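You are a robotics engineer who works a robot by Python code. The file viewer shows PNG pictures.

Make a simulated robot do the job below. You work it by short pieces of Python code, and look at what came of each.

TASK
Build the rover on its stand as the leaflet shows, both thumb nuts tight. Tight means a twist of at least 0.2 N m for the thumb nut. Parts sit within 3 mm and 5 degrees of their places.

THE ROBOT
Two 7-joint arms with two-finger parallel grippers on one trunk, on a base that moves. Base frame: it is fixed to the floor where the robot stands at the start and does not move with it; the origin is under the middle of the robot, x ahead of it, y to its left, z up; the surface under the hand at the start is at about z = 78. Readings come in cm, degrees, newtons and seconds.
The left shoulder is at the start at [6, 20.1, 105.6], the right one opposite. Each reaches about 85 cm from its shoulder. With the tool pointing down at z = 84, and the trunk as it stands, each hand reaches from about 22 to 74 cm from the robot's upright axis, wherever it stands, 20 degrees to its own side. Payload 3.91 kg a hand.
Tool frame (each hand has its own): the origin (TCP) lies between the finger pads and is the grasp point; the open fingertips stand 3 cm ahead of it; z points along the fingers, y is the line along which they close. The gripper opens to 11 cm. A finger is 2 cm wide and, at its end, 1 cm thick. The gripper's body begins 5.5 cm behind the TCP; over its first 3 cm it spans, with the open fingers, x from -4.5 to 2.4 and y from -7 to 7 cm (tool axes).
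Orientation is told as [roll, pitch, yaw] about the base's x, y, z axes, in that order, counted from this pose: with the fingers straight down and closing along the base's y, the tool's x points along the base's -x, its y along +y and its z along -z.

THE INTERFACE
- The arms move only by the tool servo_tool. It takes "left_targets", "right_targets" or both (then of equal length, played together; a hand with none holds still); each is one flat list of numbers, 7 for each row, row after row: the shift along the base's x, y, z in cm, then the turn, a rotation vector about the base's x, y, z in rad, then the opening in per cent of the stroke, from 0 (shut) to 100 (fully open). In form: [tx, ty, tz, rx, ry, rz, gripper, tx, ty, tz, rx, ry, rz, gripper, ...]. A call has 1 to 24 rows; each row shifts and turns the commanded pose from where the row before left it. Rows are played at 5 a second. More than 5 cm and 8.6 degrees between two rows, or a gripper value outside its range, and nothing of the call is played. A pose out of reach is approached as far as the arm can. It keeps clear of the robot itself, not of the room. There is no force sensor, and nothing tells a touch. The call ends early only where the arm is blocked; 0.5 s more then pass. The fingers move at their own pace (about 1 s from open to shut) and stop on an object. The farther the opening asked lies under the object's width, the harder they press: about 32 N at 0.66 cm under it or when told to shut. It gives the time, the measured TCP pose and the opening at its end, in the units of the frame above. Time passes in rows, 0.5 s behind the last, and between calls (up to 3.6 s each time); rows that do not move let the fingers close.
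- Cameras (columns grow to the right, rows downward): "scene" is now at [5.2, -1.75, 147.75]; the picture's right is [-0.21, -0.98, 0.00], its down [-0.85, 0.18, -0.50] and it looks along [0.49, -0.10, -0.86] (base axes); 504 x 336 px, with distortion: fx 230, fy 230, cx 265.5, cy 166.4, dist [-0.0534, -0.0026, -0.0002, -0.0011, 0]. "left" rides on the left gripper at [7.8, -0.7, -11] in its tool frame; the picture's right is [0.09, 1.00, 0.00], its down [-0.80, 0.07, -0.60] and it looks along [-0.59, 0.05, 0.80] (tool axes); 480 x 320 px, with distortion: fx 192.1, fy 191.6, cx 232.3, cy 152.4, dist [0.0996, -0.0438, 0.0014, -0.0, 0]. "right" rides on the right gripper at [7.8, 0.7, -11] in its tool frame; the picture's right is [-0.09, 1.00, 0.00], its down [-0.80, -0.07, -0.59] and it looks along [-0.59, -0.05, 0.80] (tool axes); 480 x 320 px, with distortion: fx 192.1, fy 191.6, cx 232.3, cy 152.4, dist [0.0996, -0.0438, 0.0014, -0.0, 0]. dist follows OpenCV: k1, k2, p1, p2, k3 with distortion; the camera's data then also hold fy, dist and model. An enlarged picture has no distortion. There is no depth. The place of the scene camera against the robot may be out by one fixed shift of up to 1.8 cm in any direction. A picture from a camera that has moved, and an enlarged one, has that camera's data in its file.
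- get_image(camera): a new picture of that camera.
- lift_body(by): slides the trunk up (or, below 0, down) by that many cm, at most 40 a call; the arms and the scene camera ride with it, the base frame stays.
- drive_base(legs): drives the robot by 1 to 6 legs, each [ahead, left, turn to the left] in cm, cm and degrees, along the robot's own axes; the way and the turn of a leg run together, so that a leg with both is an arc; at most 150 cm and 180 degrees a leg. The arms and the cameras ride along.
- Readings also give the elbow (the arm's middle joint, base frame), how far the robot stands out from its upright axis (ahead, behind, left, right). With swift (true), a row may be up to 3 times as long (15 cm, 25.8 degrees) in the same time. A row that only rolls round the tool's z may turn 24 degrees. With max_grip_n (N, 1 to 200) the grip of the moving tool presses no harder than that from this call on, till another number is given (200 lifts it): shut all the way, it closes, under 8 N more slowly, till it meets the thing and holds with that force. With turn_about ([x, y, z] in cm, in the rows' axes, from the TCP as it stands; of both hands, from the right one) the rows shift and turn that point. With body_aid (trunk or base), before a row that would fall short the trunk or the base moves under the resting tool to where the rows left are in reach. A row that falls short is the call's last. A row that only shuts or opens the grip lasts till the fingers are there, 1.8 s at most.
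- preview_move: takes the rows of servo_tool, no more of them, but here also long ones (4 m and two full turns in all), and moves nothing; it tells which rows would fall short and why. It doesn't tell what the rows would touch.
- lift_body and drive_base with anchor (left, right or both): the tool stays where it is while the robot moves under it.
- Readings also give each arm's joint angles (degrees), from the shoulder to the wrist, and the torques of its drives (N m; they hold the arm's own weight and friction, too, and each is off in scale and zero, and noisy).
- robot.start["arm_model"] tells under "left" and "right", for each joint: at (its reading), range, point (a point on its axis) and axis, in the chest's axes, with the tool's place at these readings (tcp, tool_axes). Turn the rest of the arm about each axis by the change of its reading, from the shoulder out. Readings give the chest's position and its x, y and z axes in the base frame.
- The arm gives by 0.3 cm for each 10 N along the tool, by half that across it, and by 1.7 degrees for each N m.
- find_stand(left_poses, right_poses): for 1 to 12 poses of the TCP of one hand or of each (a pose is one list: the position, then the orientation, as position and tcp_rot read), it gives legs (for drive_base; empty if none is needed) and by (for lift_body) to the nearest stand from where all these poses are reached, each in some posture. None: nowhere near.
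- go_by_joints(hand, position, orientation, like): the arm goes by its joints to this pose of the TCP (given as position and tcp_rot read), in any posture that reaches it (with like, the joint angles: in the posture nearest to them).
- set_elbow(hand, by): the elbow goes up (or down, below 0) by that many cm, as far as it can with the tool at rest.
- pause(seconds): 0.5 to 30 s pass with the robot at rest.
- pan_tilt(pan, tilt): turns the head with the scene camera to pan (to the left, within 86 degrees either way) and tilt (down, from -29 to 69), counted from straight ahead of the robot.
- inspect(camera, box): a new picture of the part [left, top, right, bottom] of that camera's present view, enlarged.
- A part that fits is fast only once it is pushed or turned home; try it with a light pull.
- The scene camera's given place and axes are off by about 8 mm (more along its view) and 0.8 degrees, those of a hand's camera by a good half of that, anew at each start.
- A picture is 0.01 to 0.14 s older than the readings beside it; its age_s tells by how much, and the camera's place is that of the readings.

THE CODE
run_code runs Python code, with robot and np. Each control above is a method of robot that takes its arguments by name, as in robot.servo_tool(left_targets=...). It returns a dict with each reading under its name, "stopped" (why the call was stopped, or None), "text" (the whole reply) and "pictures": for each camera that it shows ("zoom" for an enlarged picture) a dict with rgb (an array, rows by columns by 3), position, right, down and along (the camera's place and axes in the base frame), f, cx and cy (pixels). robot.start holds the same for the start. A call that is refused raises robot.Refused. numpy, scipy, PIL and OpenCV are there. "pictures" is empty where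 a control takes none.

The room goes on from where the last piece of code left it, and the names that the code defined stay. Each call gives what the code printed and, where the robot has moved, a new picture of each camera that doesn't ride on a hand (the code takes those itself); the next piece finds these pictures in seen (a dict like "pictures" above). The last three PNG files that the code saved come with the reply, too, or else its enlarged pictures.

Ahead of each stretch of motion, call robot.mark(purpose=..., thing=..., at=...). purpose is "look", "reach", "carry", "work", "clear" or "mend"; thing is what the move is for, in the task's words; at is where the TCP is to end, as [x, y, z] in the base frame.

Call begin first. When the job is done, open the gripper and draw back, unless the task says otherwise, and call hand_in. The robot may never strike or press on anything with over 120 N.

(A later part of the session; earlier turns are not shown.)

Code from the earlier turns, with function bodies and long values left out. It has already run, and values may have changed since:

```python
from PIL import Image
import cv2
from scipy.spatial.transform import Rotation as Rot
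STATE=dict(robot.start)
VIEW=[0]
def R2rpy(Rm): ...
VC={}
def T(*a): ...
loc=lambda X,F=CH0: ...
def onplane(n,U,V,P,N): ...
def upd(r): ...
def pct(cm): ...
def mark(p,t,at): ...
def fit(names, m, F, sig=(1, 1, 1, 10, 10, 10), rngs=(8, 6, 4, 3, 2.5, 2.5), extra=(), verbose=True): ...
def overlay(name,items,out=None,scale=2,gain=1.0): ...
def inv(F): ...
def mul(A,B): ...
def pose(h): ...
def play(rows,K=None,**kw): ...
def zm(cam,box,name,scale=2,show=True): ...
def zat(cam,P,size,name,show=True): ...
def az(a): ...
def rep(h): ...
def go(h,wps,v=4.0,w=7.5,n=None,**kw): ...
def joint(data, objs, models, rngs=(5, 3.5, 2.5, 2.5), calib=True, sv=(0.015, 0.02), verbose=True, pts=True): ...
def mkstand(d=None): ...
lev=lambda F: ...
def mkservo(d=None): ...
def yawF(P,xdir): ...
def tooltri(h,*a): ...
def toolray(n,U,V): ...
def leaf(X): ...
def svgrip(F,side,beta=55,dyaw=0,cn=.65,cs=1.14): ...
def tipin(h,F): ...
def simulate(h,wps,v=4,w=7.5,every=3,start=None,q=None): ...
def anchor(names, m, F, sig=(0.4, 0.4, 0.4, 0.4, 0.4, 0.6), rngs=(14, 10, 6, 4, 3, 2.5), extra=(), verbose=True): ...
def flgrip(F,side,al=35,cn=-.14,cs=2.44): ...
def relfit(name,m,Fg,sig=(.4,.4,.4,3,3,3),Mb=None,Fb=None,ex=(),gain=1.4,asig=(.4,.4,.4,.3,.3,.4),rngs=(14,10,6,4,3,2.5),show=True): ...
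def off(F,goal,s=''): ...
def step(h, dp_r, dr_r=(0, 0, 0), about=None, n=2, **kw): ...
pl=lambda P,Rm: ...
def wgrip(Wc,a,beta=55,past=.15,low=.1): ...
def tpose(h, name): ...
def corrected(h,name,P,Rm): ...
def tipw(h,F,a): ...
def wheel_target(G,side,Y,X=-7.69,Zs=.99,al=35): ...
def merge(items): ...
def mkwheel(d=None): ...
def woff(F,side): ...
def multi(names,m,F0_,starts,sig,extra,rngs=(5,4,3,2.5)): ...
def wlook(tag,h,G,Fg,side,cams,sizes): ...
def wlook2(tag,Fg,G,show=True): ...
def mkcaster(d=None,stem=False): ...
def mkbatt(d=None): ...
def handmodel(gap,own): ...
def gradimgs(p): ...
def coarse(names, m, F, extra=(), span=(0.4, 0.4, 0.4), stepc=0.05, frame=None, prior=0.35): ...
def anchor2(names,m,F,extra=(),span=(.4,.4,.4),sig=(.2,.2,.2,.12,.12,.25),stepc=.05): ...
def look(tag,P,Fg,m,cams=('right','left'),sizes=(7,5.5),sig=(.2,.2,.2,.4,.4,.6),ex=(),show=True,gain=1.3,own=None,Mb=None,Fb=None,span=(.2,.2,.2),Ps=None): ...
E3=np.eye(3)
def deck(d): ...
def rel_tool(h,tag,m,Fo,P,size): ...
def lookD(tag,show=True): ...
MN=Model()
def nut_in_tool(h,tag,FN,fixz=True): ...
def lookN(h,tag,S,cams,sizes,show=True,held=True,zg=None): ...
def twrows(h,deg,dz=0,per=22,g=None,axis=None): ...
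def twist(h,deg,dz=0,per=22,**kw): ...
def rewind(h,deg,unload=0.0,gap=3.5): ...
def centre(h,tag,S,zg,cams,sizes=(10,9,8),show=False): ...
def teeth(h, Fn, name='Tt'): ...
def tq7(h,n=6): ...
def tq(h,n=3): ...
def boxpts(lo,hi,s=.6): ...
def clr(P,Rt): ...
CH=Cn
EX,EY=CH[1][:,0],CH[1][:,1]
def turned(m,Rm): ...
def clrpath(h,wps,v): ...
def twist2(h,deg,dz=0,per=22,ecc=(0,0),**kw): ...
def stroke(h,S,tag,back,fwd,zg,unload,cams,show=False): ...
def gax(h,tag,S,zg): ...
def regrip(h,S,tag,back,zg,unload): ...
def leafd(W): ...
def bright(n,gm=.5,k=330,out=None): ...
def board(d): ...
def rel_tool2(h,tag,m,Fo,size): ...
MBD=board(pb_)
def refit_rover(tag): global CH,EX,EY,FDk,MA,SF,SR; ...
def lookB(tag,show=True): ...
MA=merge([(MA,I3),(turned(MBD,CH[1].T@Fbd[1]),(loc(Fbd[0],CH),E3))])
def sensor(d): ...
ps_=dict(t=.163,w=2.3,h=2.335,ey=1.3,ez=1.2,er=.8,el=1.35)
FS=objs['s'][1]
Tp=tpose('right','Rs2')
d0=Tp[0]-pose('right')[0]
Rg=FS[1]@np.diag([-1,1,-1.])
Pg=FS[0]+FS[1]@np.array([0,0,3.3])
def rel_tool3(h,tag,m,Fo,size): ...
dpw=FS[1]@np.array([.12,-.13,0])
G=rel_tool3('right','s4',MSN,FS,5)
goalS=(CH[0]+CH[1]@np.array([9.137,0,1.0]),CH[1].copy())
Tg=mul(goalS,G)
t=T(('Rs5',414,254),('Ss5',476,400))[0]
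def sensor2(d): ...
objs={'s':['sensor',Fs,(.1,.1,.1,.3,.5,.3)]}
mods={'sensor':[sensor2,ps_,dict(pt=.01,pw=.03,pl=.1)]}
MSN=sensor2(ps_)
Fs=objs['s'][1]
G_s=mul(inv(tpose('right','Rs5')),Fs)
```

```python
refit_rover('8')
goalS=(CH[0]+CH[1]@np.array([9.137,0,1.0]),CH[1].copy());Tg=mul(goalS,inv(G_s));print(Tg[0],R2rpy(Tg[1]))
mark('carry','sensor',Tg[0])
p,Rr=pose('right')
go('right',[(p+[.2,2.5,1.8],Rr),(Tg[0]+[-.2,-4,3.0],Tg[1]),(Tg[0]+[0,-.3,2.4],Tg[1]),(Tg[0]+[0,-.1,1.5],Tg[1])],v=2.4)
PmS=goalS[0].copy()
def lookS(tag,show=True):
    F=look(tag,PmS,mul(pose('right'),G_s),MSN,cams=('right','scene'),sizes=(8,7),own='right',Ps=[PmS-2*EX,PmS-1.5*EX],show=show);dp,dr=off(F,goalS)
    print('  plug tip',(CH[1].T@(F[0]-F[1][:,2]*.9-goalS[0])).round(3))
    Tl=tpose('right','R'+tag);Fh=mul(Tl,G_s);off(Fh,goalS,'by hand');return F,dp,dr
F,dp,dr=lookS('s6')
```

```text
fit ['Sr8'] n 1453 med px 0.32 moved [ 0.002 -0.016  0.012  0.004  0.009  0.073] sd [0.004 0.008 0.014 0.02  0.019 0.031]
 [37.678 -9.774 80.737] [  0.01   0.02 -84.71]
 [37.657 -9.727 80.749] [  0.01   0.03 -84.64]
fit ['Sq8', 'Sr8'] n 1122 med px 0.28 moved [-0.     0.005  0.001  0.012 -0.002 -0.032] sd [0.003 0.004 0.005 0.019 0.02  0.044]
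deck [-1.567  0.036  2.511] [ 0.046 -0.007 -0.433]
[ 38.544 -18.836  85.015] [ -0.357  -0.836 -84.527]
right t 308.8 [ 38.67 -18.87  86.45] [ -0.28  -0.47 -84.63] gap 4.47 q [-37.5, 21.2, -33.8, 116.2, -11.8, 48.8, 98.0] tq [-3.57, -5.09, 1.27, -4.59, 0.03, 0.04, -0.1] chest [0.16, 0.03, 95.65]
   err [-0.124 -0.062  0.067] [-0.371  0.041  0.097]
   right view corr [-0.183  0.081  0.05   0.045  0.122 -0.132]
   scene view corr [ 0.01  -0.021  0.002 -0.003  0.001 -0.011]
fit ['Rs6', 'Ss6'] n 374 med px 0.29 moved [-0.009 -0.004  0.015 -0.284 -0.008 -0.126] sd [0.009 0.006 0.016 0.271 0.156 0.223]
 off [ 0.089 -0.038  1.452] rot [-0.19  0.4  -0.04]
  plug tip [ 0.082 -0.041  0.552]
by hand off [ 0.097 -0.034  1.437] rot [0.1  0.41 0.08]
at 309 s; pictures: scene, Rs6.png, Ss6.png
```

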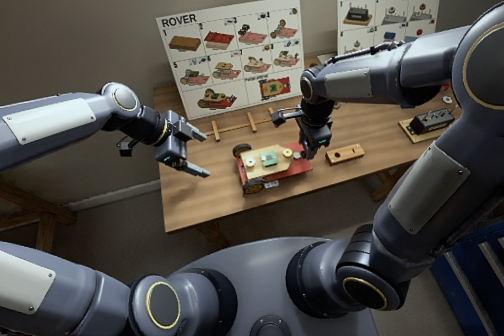

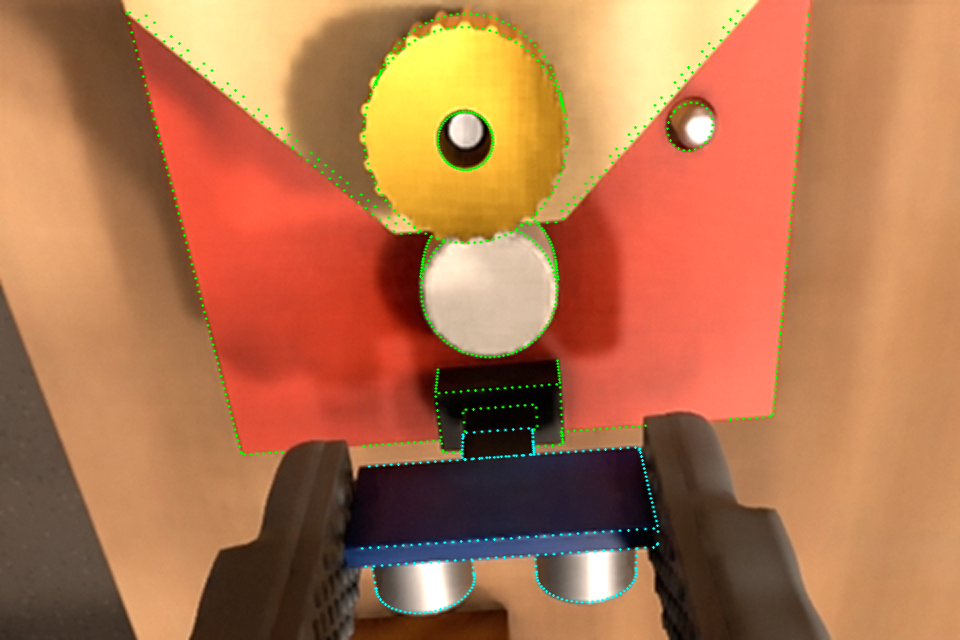

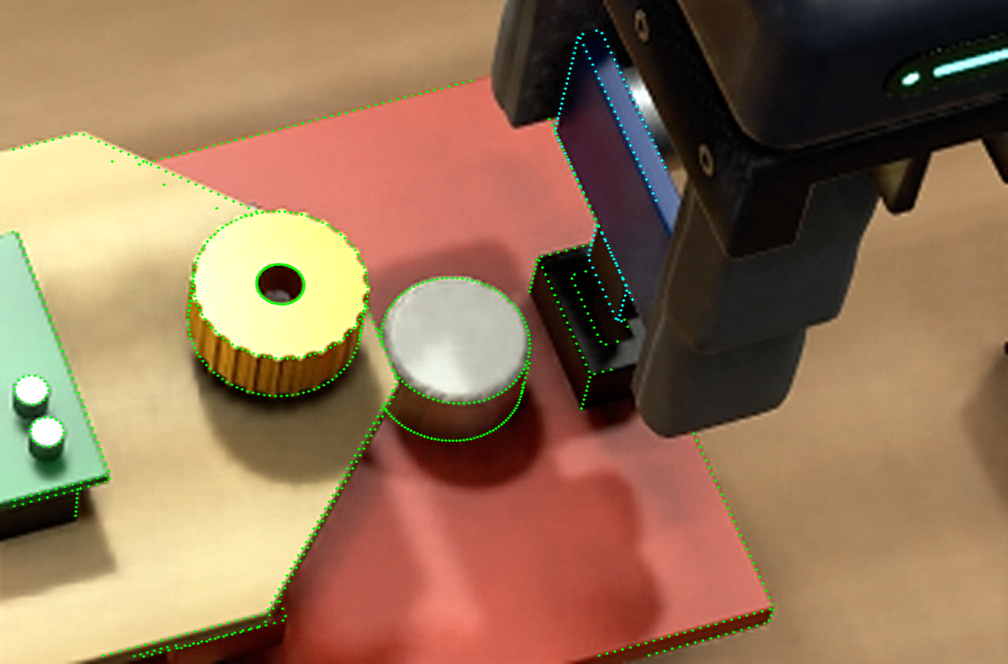

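```python
step('right',[-0.06,0.03,-0.42],n=3)
F,dp,dr=lookS('s7',False)
```

```text
right t 309.6 [ 38.56 -18.86  86.14] [ -0.28  -0.58 -84.56] gap 4.47 q [-37.3, 21.7, -33.6, 116.4, -11.7, 48.0, 98.0] tq [-3.61, -4.74, 1.44, -4.44, 0.07, -0.04, -0.08] chest [0.16, 0.04, 95.65]
   asked [-0.06  0.03 -0.42] moved [-0.019 -0.108 -0.305] [ 0.002 -0.109  0.062]
   right view corr [-0.069  0.005  0.048  0.114  0.121 -0.118]
   scene view corr [ 0.006 -0.016 -0.001  0.001  0.008 -0.006]
fit ['Rs7', 'Ss7'] n 385 med px 0.39 moved [-0.    -0.04   0.004 -0.09   0.062 -0.135] sd [0.009 0.006 0.016 0.275 0.159 0.222]
 off [ 0.014 -0.021  1.081] rot [ 0.02  0.43 -0.  ]
  plug tip [ 0.008 -0.021  0.181]
by hand off [ 0.015 -0.021  1.077] rot [0.11 0.37 0.13]
at 310 s; pictures: scene, 1400_zoom.png, 1402_zoom.png
```

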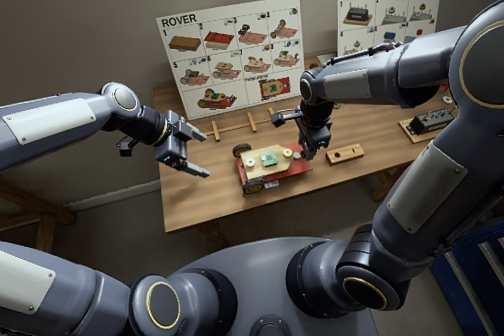

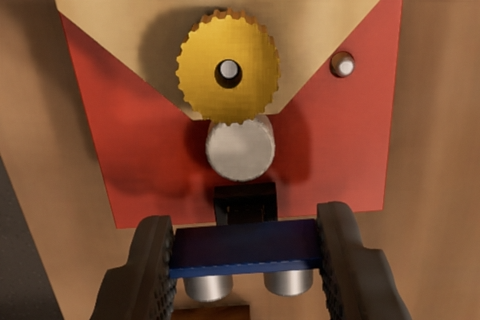

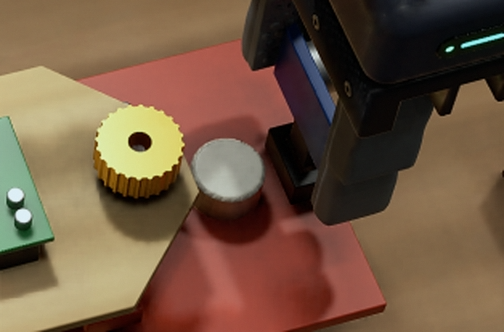

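```python
RP=CH[0]+CH[1]@np.array([-8.5,0,1.5])
def rearz(tag,show=False):
    n='Lr'+tag;zat('left',RP,7,n,show=False);VC.pop(('left',VIEW[0]),None)
    G=fit([n],MA,coarse([n],MA,CH,(),(0,.4,.5),.05),sig=(.005,.3,.4,.05,.05,.3),rngs=(4,3,2.5),verbose=False)
    print('   rear seen at',loc(G[0],CH).round(3))
    if show: overlay(n,[(MA,G)],gain=1.3)
rearz('0')
step('right',[0,0.01,-0.55],n=4)
F,dp,dr=lookS('s8',False);rearz('1',True)
```

```text
rear seen at [-0.014 -0.007  0.106]
right t 310.8 [ 38.62 -18.8   85.62] [ -0.24  -0.48 -84.61] gap 4.47 q [-36.7, 22.3, -33.5, 116.8, -11.3, 46.9, 97.6] tq [-3.02, -4.98, 0.44, -4.07, -0.16, 0.05, -0.06] chest [0.16, 0.05, 95.65]
   asked [-0.    0.01 -0.55] moved [-0.054  0.065 -0.525] [ 0.039  0.104 -0.044]
   right view corr [-0.125  0.05   0.083  0.094  0.179 -0.132]
   scene view corr [ 0.01  -0.015 -0.001  0.     0.007 -0.004]
fit ['Rs8', 'Ss8'] n 322 med px 0.27 moved [ 0.008 -0.005 -0.003 -0.002 -0.189  0.082] sd [0.01  0.007 0.018 0.293 0.182 0.228]
 off [ 0.021 -0.003  0.551] rot [0.19 0.26 0.22]
  plug tip [ 0.017 -0.    -0.349]
by hand off [0.013 0.002 0.554] rot [0.19 0.45 0.13]
   rear seen at [-0.01  -0.011  0.207]
at 311 s; pictures: scene, Lr1.png
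```

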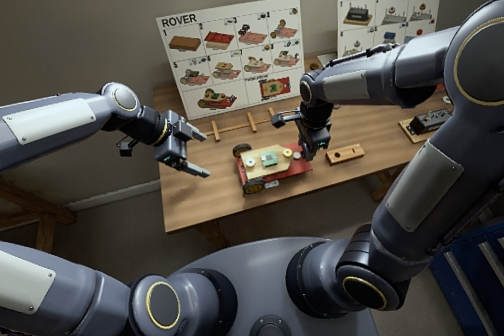

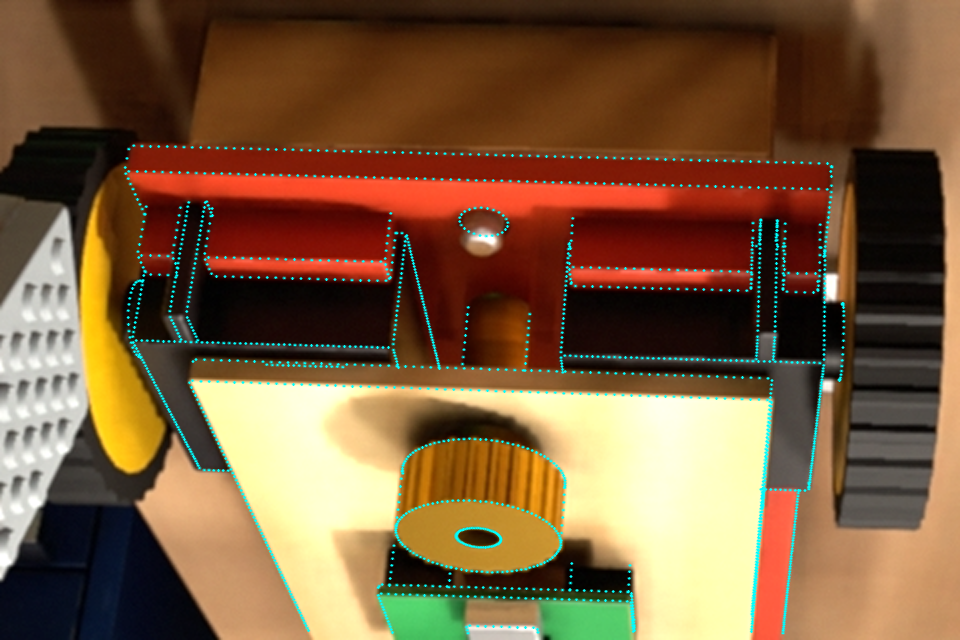

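```python
mark('work','sensor',Tg[0])
step('right',[0,0,-0.62],n=4)
F,dp,dr=lookS('s9',True);rearz('2',True)
```

```text
right t 311.8 [ 38.61 -18.85  85.18] [ -0.26  -0.45 -84.57] gap 4.47 q [-36.3, 23.0, -33.4, 117.1, -11.2, 45.9, 97.4] tq [-4.0, -4.45, 0.6, -4.25, -0.06, 0.15, 0.0] chest [0.16, 0.05, 95.65]
   asked [-0.    0.   -0.62] moved [ 0.044 -0.014 -0.434] [-0.023  0.03   0.038]
   right view corr [-0.115 -0.016  0.051  0.056  0.17  -0.032]
   scene view corr [-0.07  -0.003 -0.002 -0.     0.03   0.03 ]
fit ['Rs9', 'Ss9'] n 325 med px 0.29 moved [ 0.013 -0.003 -0.017 -0.051 -0.09  -0.034] sd [0.012 0.008 0.019 0.307 0.192 0.234]
 off [ 0.007 -0.     0.094] rot [0.16 0.35 0.05]
  plug tip [ 0.001  0.002 -0.806]
by hand off [-0.006  0.002  0.111] rot [0.21 0.44 0.09]
   rear seen at [-0.004 -0.     0.223]
at 312 s; pictures: scene, Rs9.png, Ss9.png, Lr2.png
```

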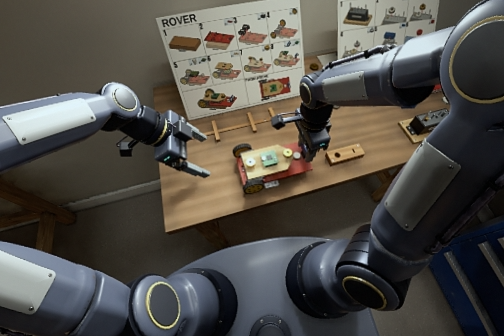

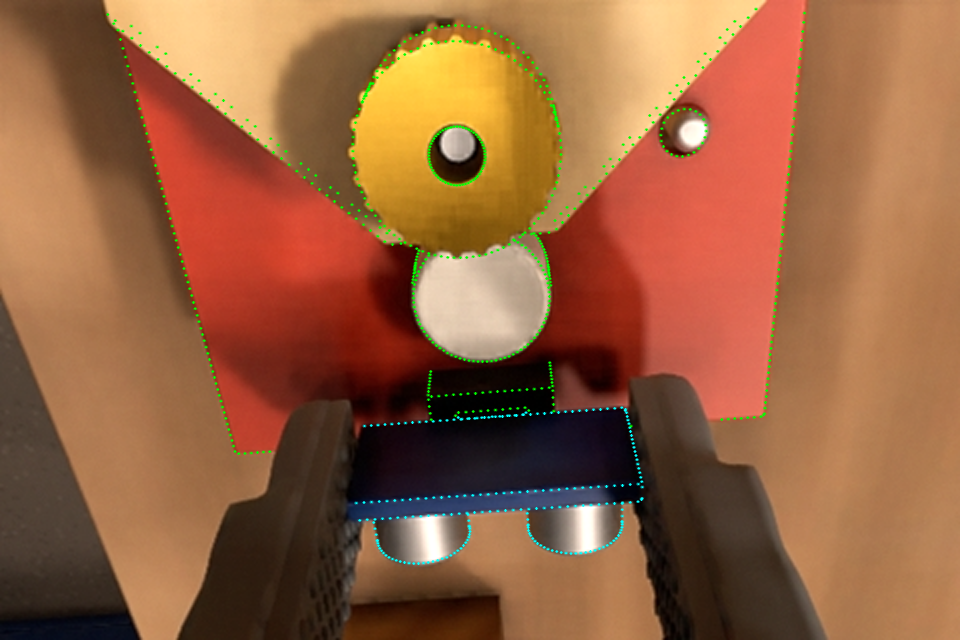

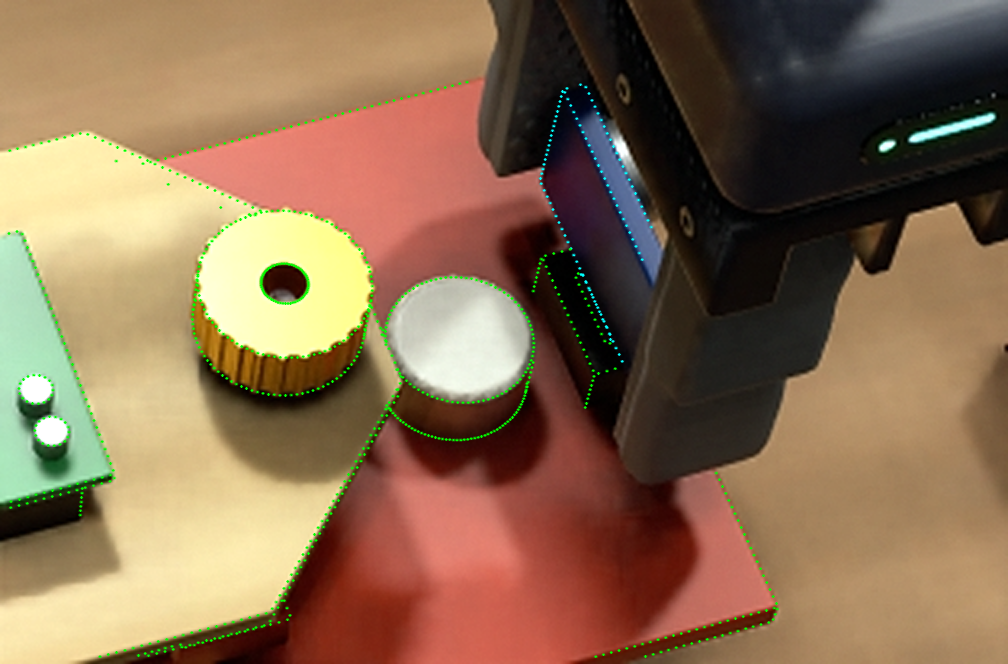

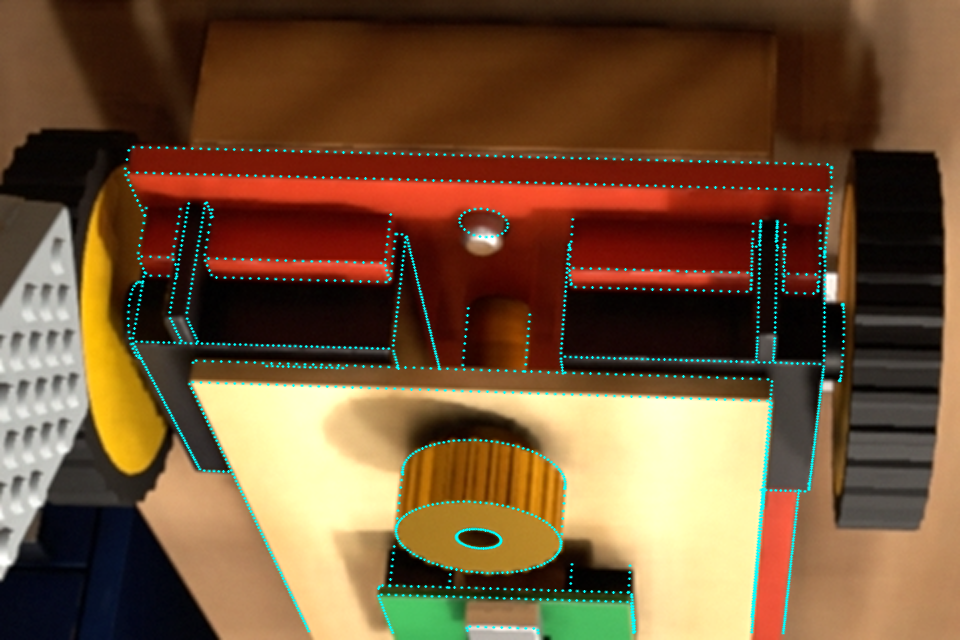

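```python
step('right',[0,0,-0.25],n=2)
F,dp,dr=lookS('s10',False);rearz('3',True)
```

```text
right t 312.6 [ 38.61 -18.84  85.17] [ -0.25  -0.42 -84.54] gap 4.47 q [-36.2, 23.1, -33.4, 117.0, -11.1, 45.9, 97.3] tq [-2.13, -2.75, 0.22, -2.93, -0.07, -0.11, -0.08] chest [0.13, 0.16, 95.59]
   asked [-0.    0.   -0.25] moved [-0.005  0.006 -0.014] [0.008 0.03  0.03 ]
   right view corr [-0.119 -0.053  0.072  0.032  0.159 -0.033]
   scene view corr [-0.011  0.004 -0.006  0.001 -0.023 -0.045]
fit ['Rs10', 'Ss10'] n 325 med px 0.3 moved [-0.022 -0.002  0.014 -0.117 -0.028 -0.126] sd [0.012 0.008 0.018 0.305 0.192 0.23 ]
 off [-0.006 -0.     0.036] rot [ 0.09  0.42 -0.01]
  plug tip [-0.013  0.001 -0.864]
by hand off [-0.024  0.002  0.062] rot [0.21 0.44 0.11]
   rear seen at [-0.006  0.032  0.24 ]
at 313 s; pictures: scene, Lr3.png
```

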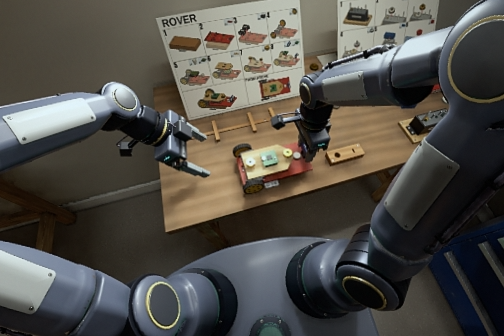

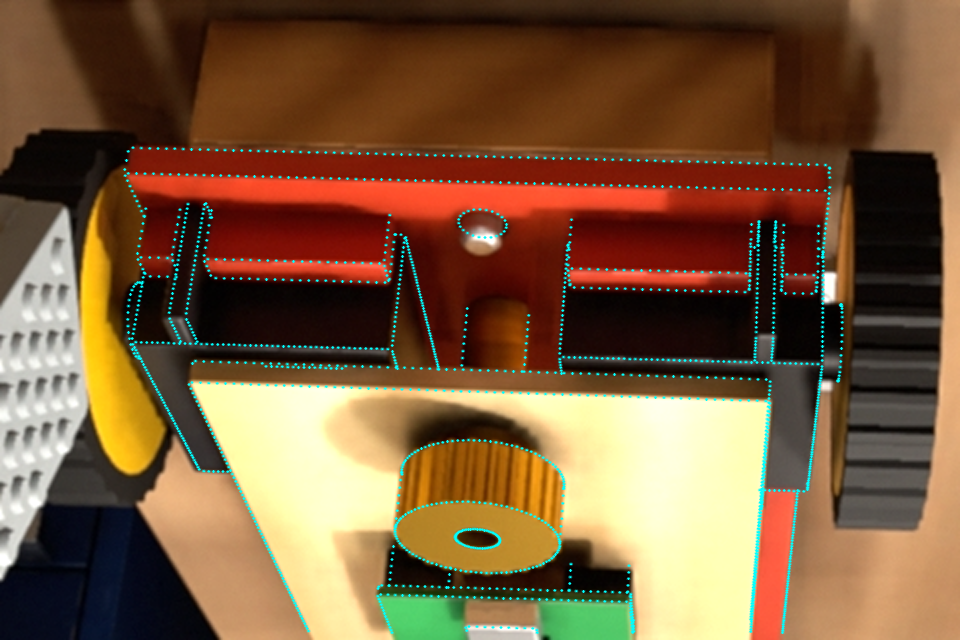

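```python
mark('clear','sensor',[38,-31,94])
play({'right':np.array([np.r_[0,0,.2,0,0,0,0],np.r_[0,0,.12,0,0,0,0],np.r_[np.zeros(6),pct(5.8)]])});rep('right')
F=look('s11',PmS,goalS,MSN,cams=('right','scene'),sizes=(8,7),sig=(.2,.2,.2,1,3,1),Ps=[PmS-2*EX,PmS-1.5*EX]);dp,dr=off(F,goalS)
```

```text
right t 313.7 [ 38.59 -18.73  85.05] [ -0.33  -0.64 -84.52] gap 5.8 q [-36.5, 23.2, -33.4, 117.1, -11.3, 45.9, 97.7] tq [-4.51, -4.66, 0.62, -4.57, -0.06, 0.13, 0.01] chest [0.18, 0.13, 95.57]
   right view corr [-0.11   0.043  0.068  0.065  0.169 -0.021]
   scene view corr [-0.095 -0.012  0.004  0.     0.067  0.097]
fit ['Rs11', 'Ss11'] n 334 med px 0.24 moved [-0.009 -0.008 -0.034 -0.007  0.307 -0.046] sd [0.011 0.008 0.017 0.385 0.216 0.258]
 off [-0.009 -0.008  0.046] rot [-0.01  0.31 -0.05]
at 314 s; pictures: scene, Rs11.png, Ss11.png
```

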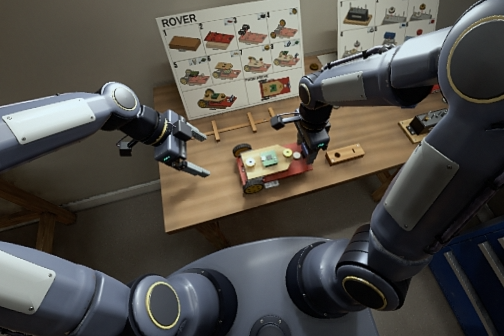

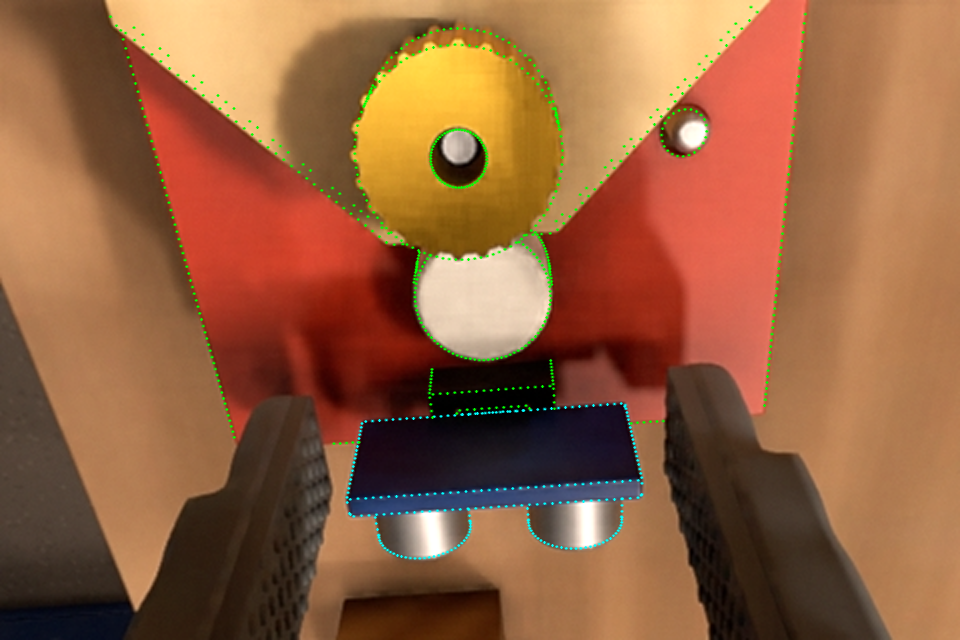

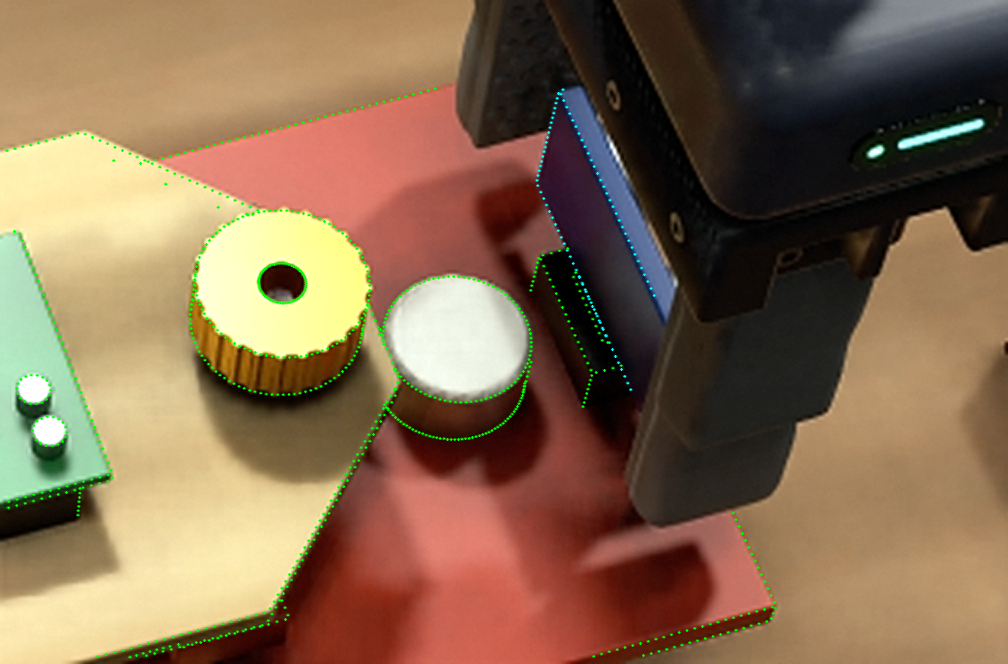

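```python
p,Rr=pose('right')
go('right',[(p+[0,0,3.5],Rr,6.2),(p+[-.3,-3.5,7],Rr,8),([37.5,-31,94.5],Rr,10)],v=3.0)
zat('scene',CH[0]+[0,0,1.5],13.5,'Sf1');zat('left',CH[0]+CH[1]@np.array([-4,0,2]),10,'Lf3');zm('scene',[175,75,255,128],'Sf2')
```

```text
right t 316.3 [ 37.58 -31.18  94.58] [ -0.43  -0.88 -84.44] gap 9.99 q [-31.4, 6.1, -40.0, 107.3, -18.5, 66.4, 83.2] tq [-3.11, -2.08, 2.25, -5.29, 0.0, -0.06, -0.05] chest [0.16, 0.11, 95.58]
   err [-0.083  0.184 -0.076] [ 0.248 -0.077 -0.078]
at 316 s; pictures: scene, Sf1.png, Lf3.png, Sf2.png
```

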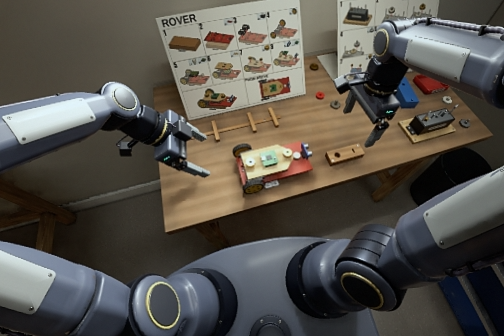

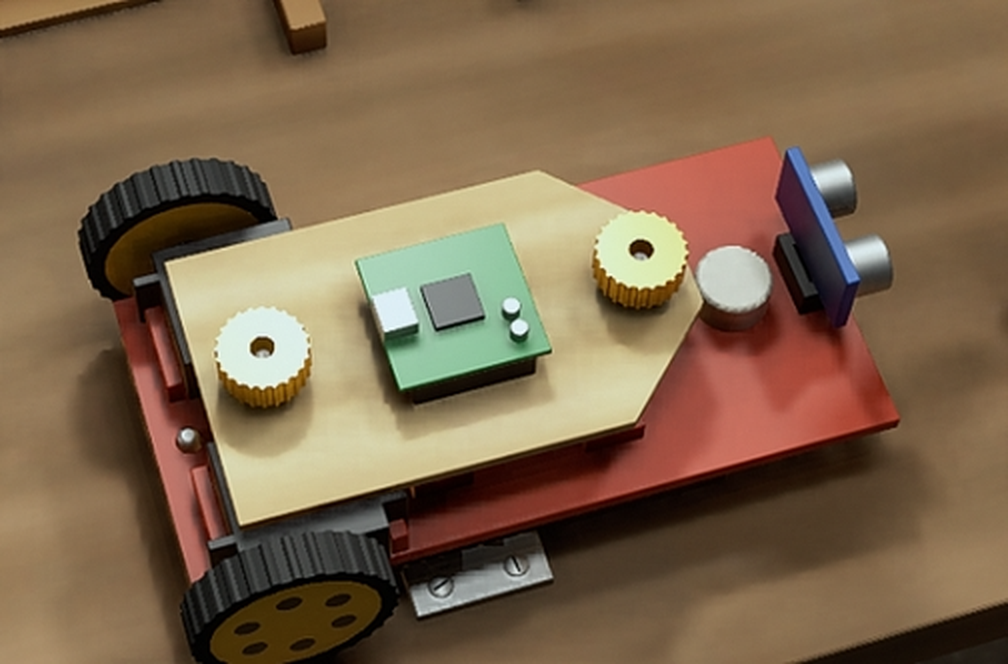

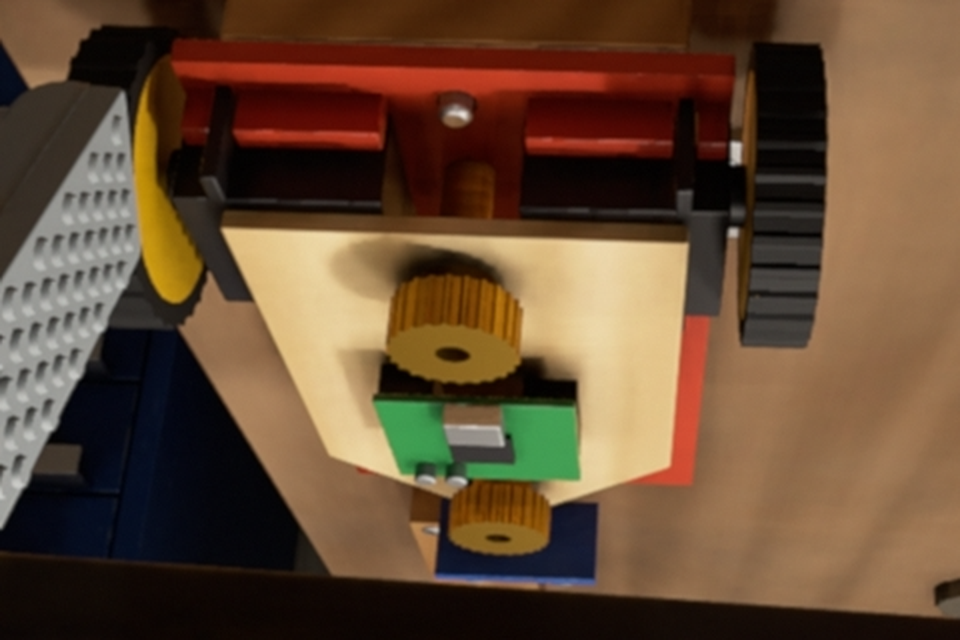

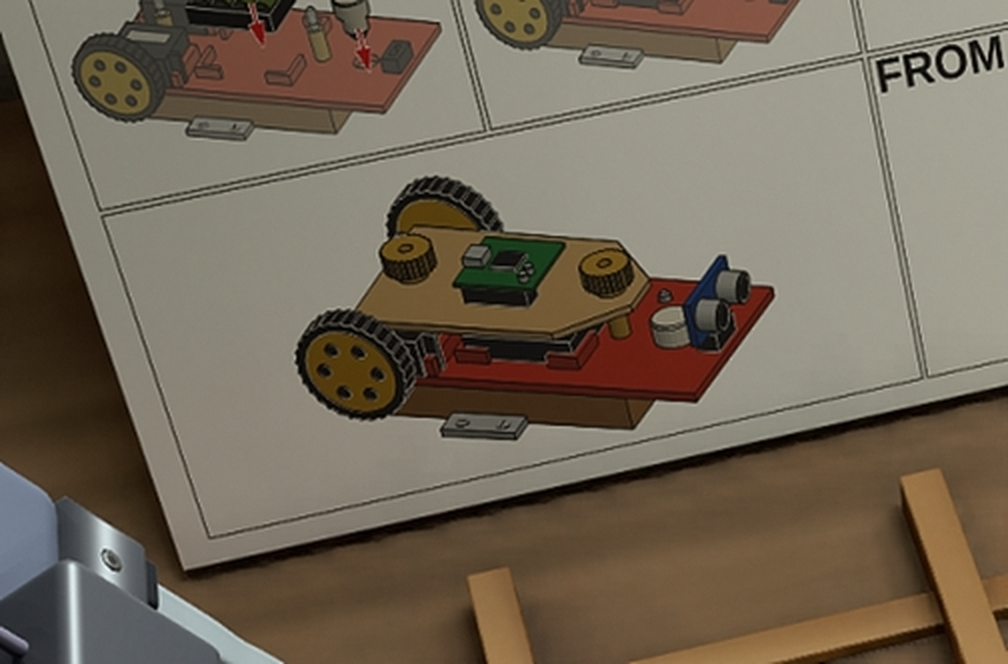

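```python
Fsn=F
zat('scene',CH[0]+[0,0,1.5],15,'Sf3',show=False)
for n in('Sf3','Lf3'): anchor2([n],MA,CH,extra=[(MSN,Fsn)])
for nm,X in(('front nut',3.82),('rear nut',-6.684)):
    G=fit(['Sf3','Lf3'],MN,(CH[0]+CH[1]@np.array([X,0,4.0]),np.eye(3)),sig=(.2,.2,.2,.01,.01,.01),rngs=(4,3,2.5),verbose=False);print(nm,loc(G[0],CH))
G=fit(['Sf3','Lf3'],MSN,goalS,sig=(.2,.2,.2,1,3,1),rngs=(4,3,2.5),extra=[(MA,CH)],verbose=False);off(G,goalS,'sensor')
G=fit(['Sf3','Lf3'],MBD,mul(CH,(np.array([-1.45,.04,3.59]),E3)),sig=(.2,.2,.2,1,1,1),rngs=(4,3,2.5),verbose=False);print('board',loc(G[0],CH),np.degrees(Rot.from_matrix(CH[1].T@G[1]).as_rotvec()))
overlay('Sf3',[(MA,CH),(MSN,Fsn)],gain=1.1)
zm('scene',[300,40,480,160],'Sf4')
im=robot.start['pictures']['scene']['rgb'];Image.fromarray(cv2.resize(im,None,fx=2,fy=2,interpolation=cv2.INTER_CUBIC)).save('start.png')
```

```text
front nut [ 3.817 -0.019  3.997]
rear nut [-6.702 -0.008  4.01 ]
sensor off [-0.018 -0.033 -0.063] rot [-0.33  1.5  -0.42]
board [-1.437  0.054  3.583] [-0.097 -0.48  -0.626]
at 316 s; pictures: Sf3.png, Sf4.png, start.png
```

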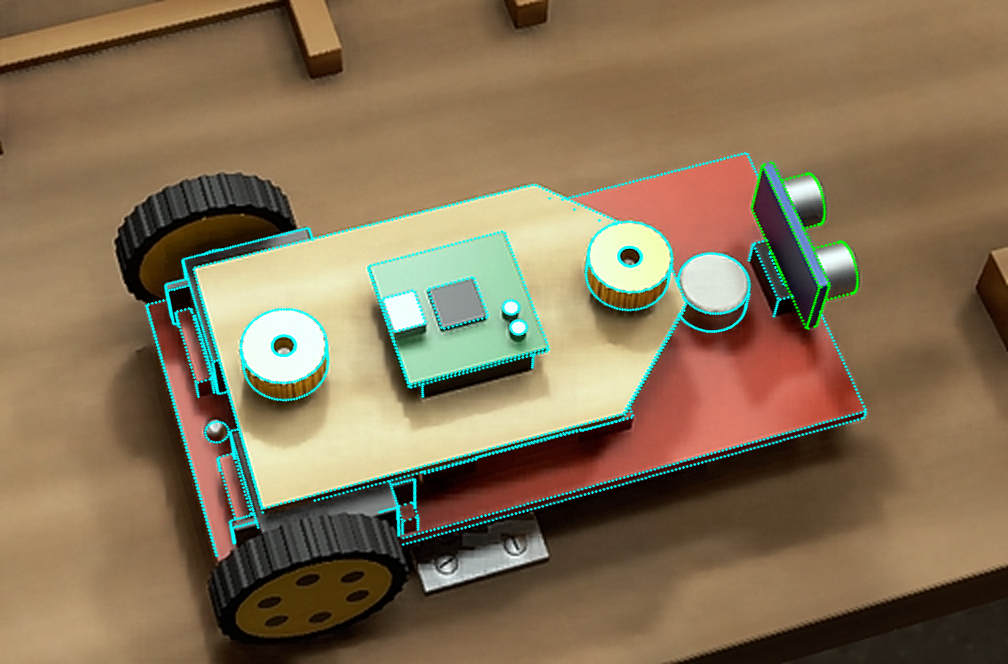

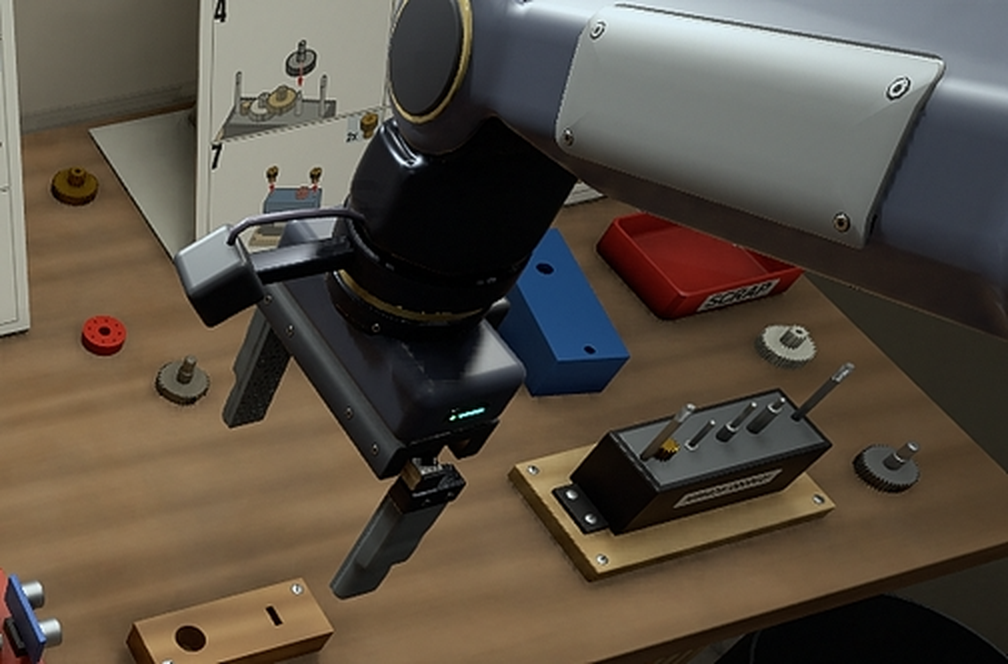

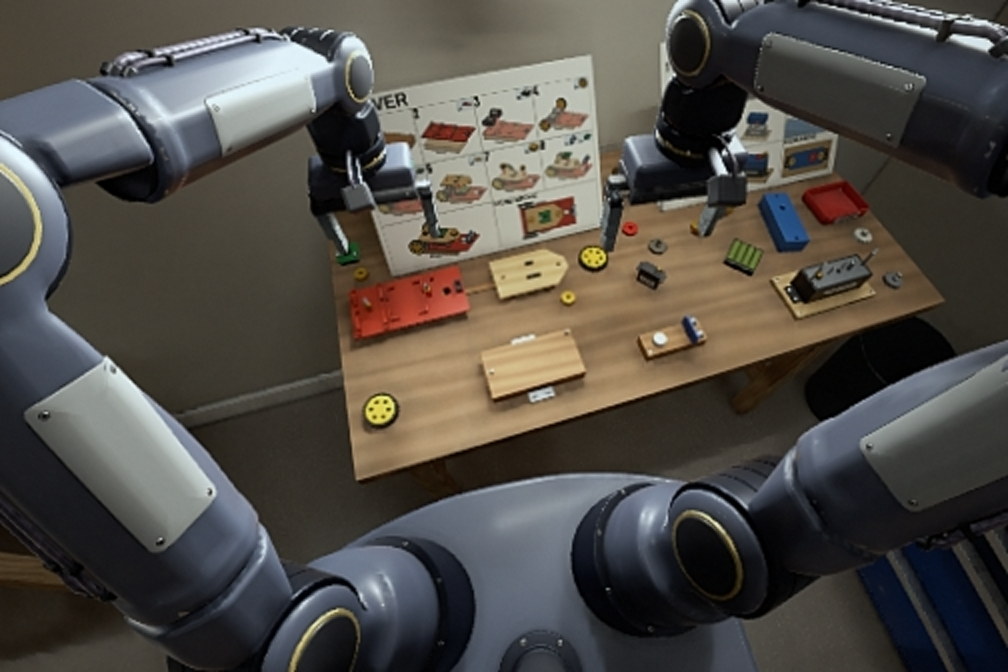

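```python
def lean(tag):
    n='Sz'+tag;zat('scene',goalS[0]-2*EX+[0,0,1],6,n,show=False);anchor2([n],MA,CH,extra=[(MSN,Fsn)])
    G=fit([n],MSN,Fsn,sig=(.03,.03,.03,1,3,1),rngs=(4,3,2.5),extra=[(MA,CH)],verbose=False);off(G,goalS,'sensor');return n
lean('1');upd(robot.pause(seconds=3));n=lean('2');overlay(n,[(MSN,Fsn)],gain=1.2)
print(STATE['left_finger_gap'],STATE['right_finger_gap'],pose('left')[0],pose('right')[0])
```

```text
sensor off [-0.021 -0.018  0.047] rot [-0.1   0.63 -0.29]
sensor off [-0.026 -0.017  0.047] rot [-0.26  0.75 -0.4 ]
9.72 9.99 [38.978  9.439 90.798] [ 37.583 -31.184  94.576]
at 319 s; pictures: scene, Sz2.png
```

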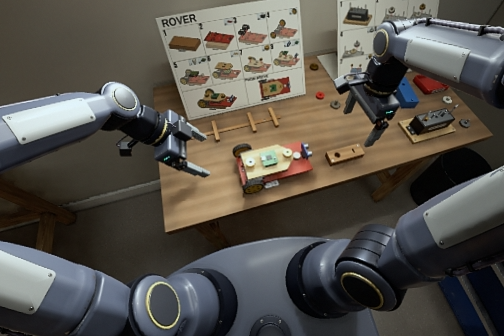

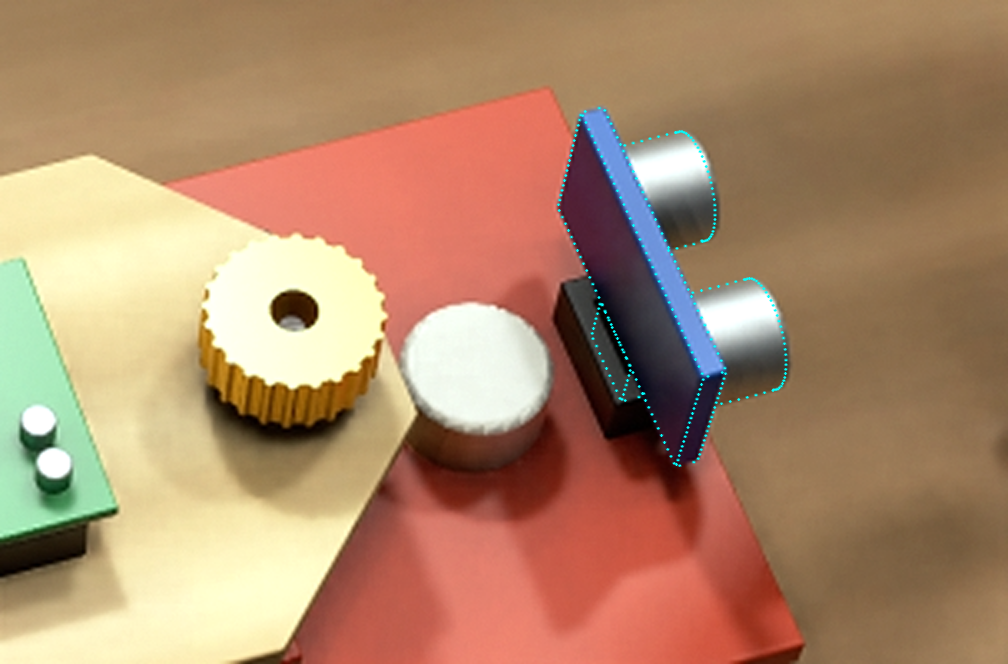

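Request:
hand_in()

```text
Handed in.
```

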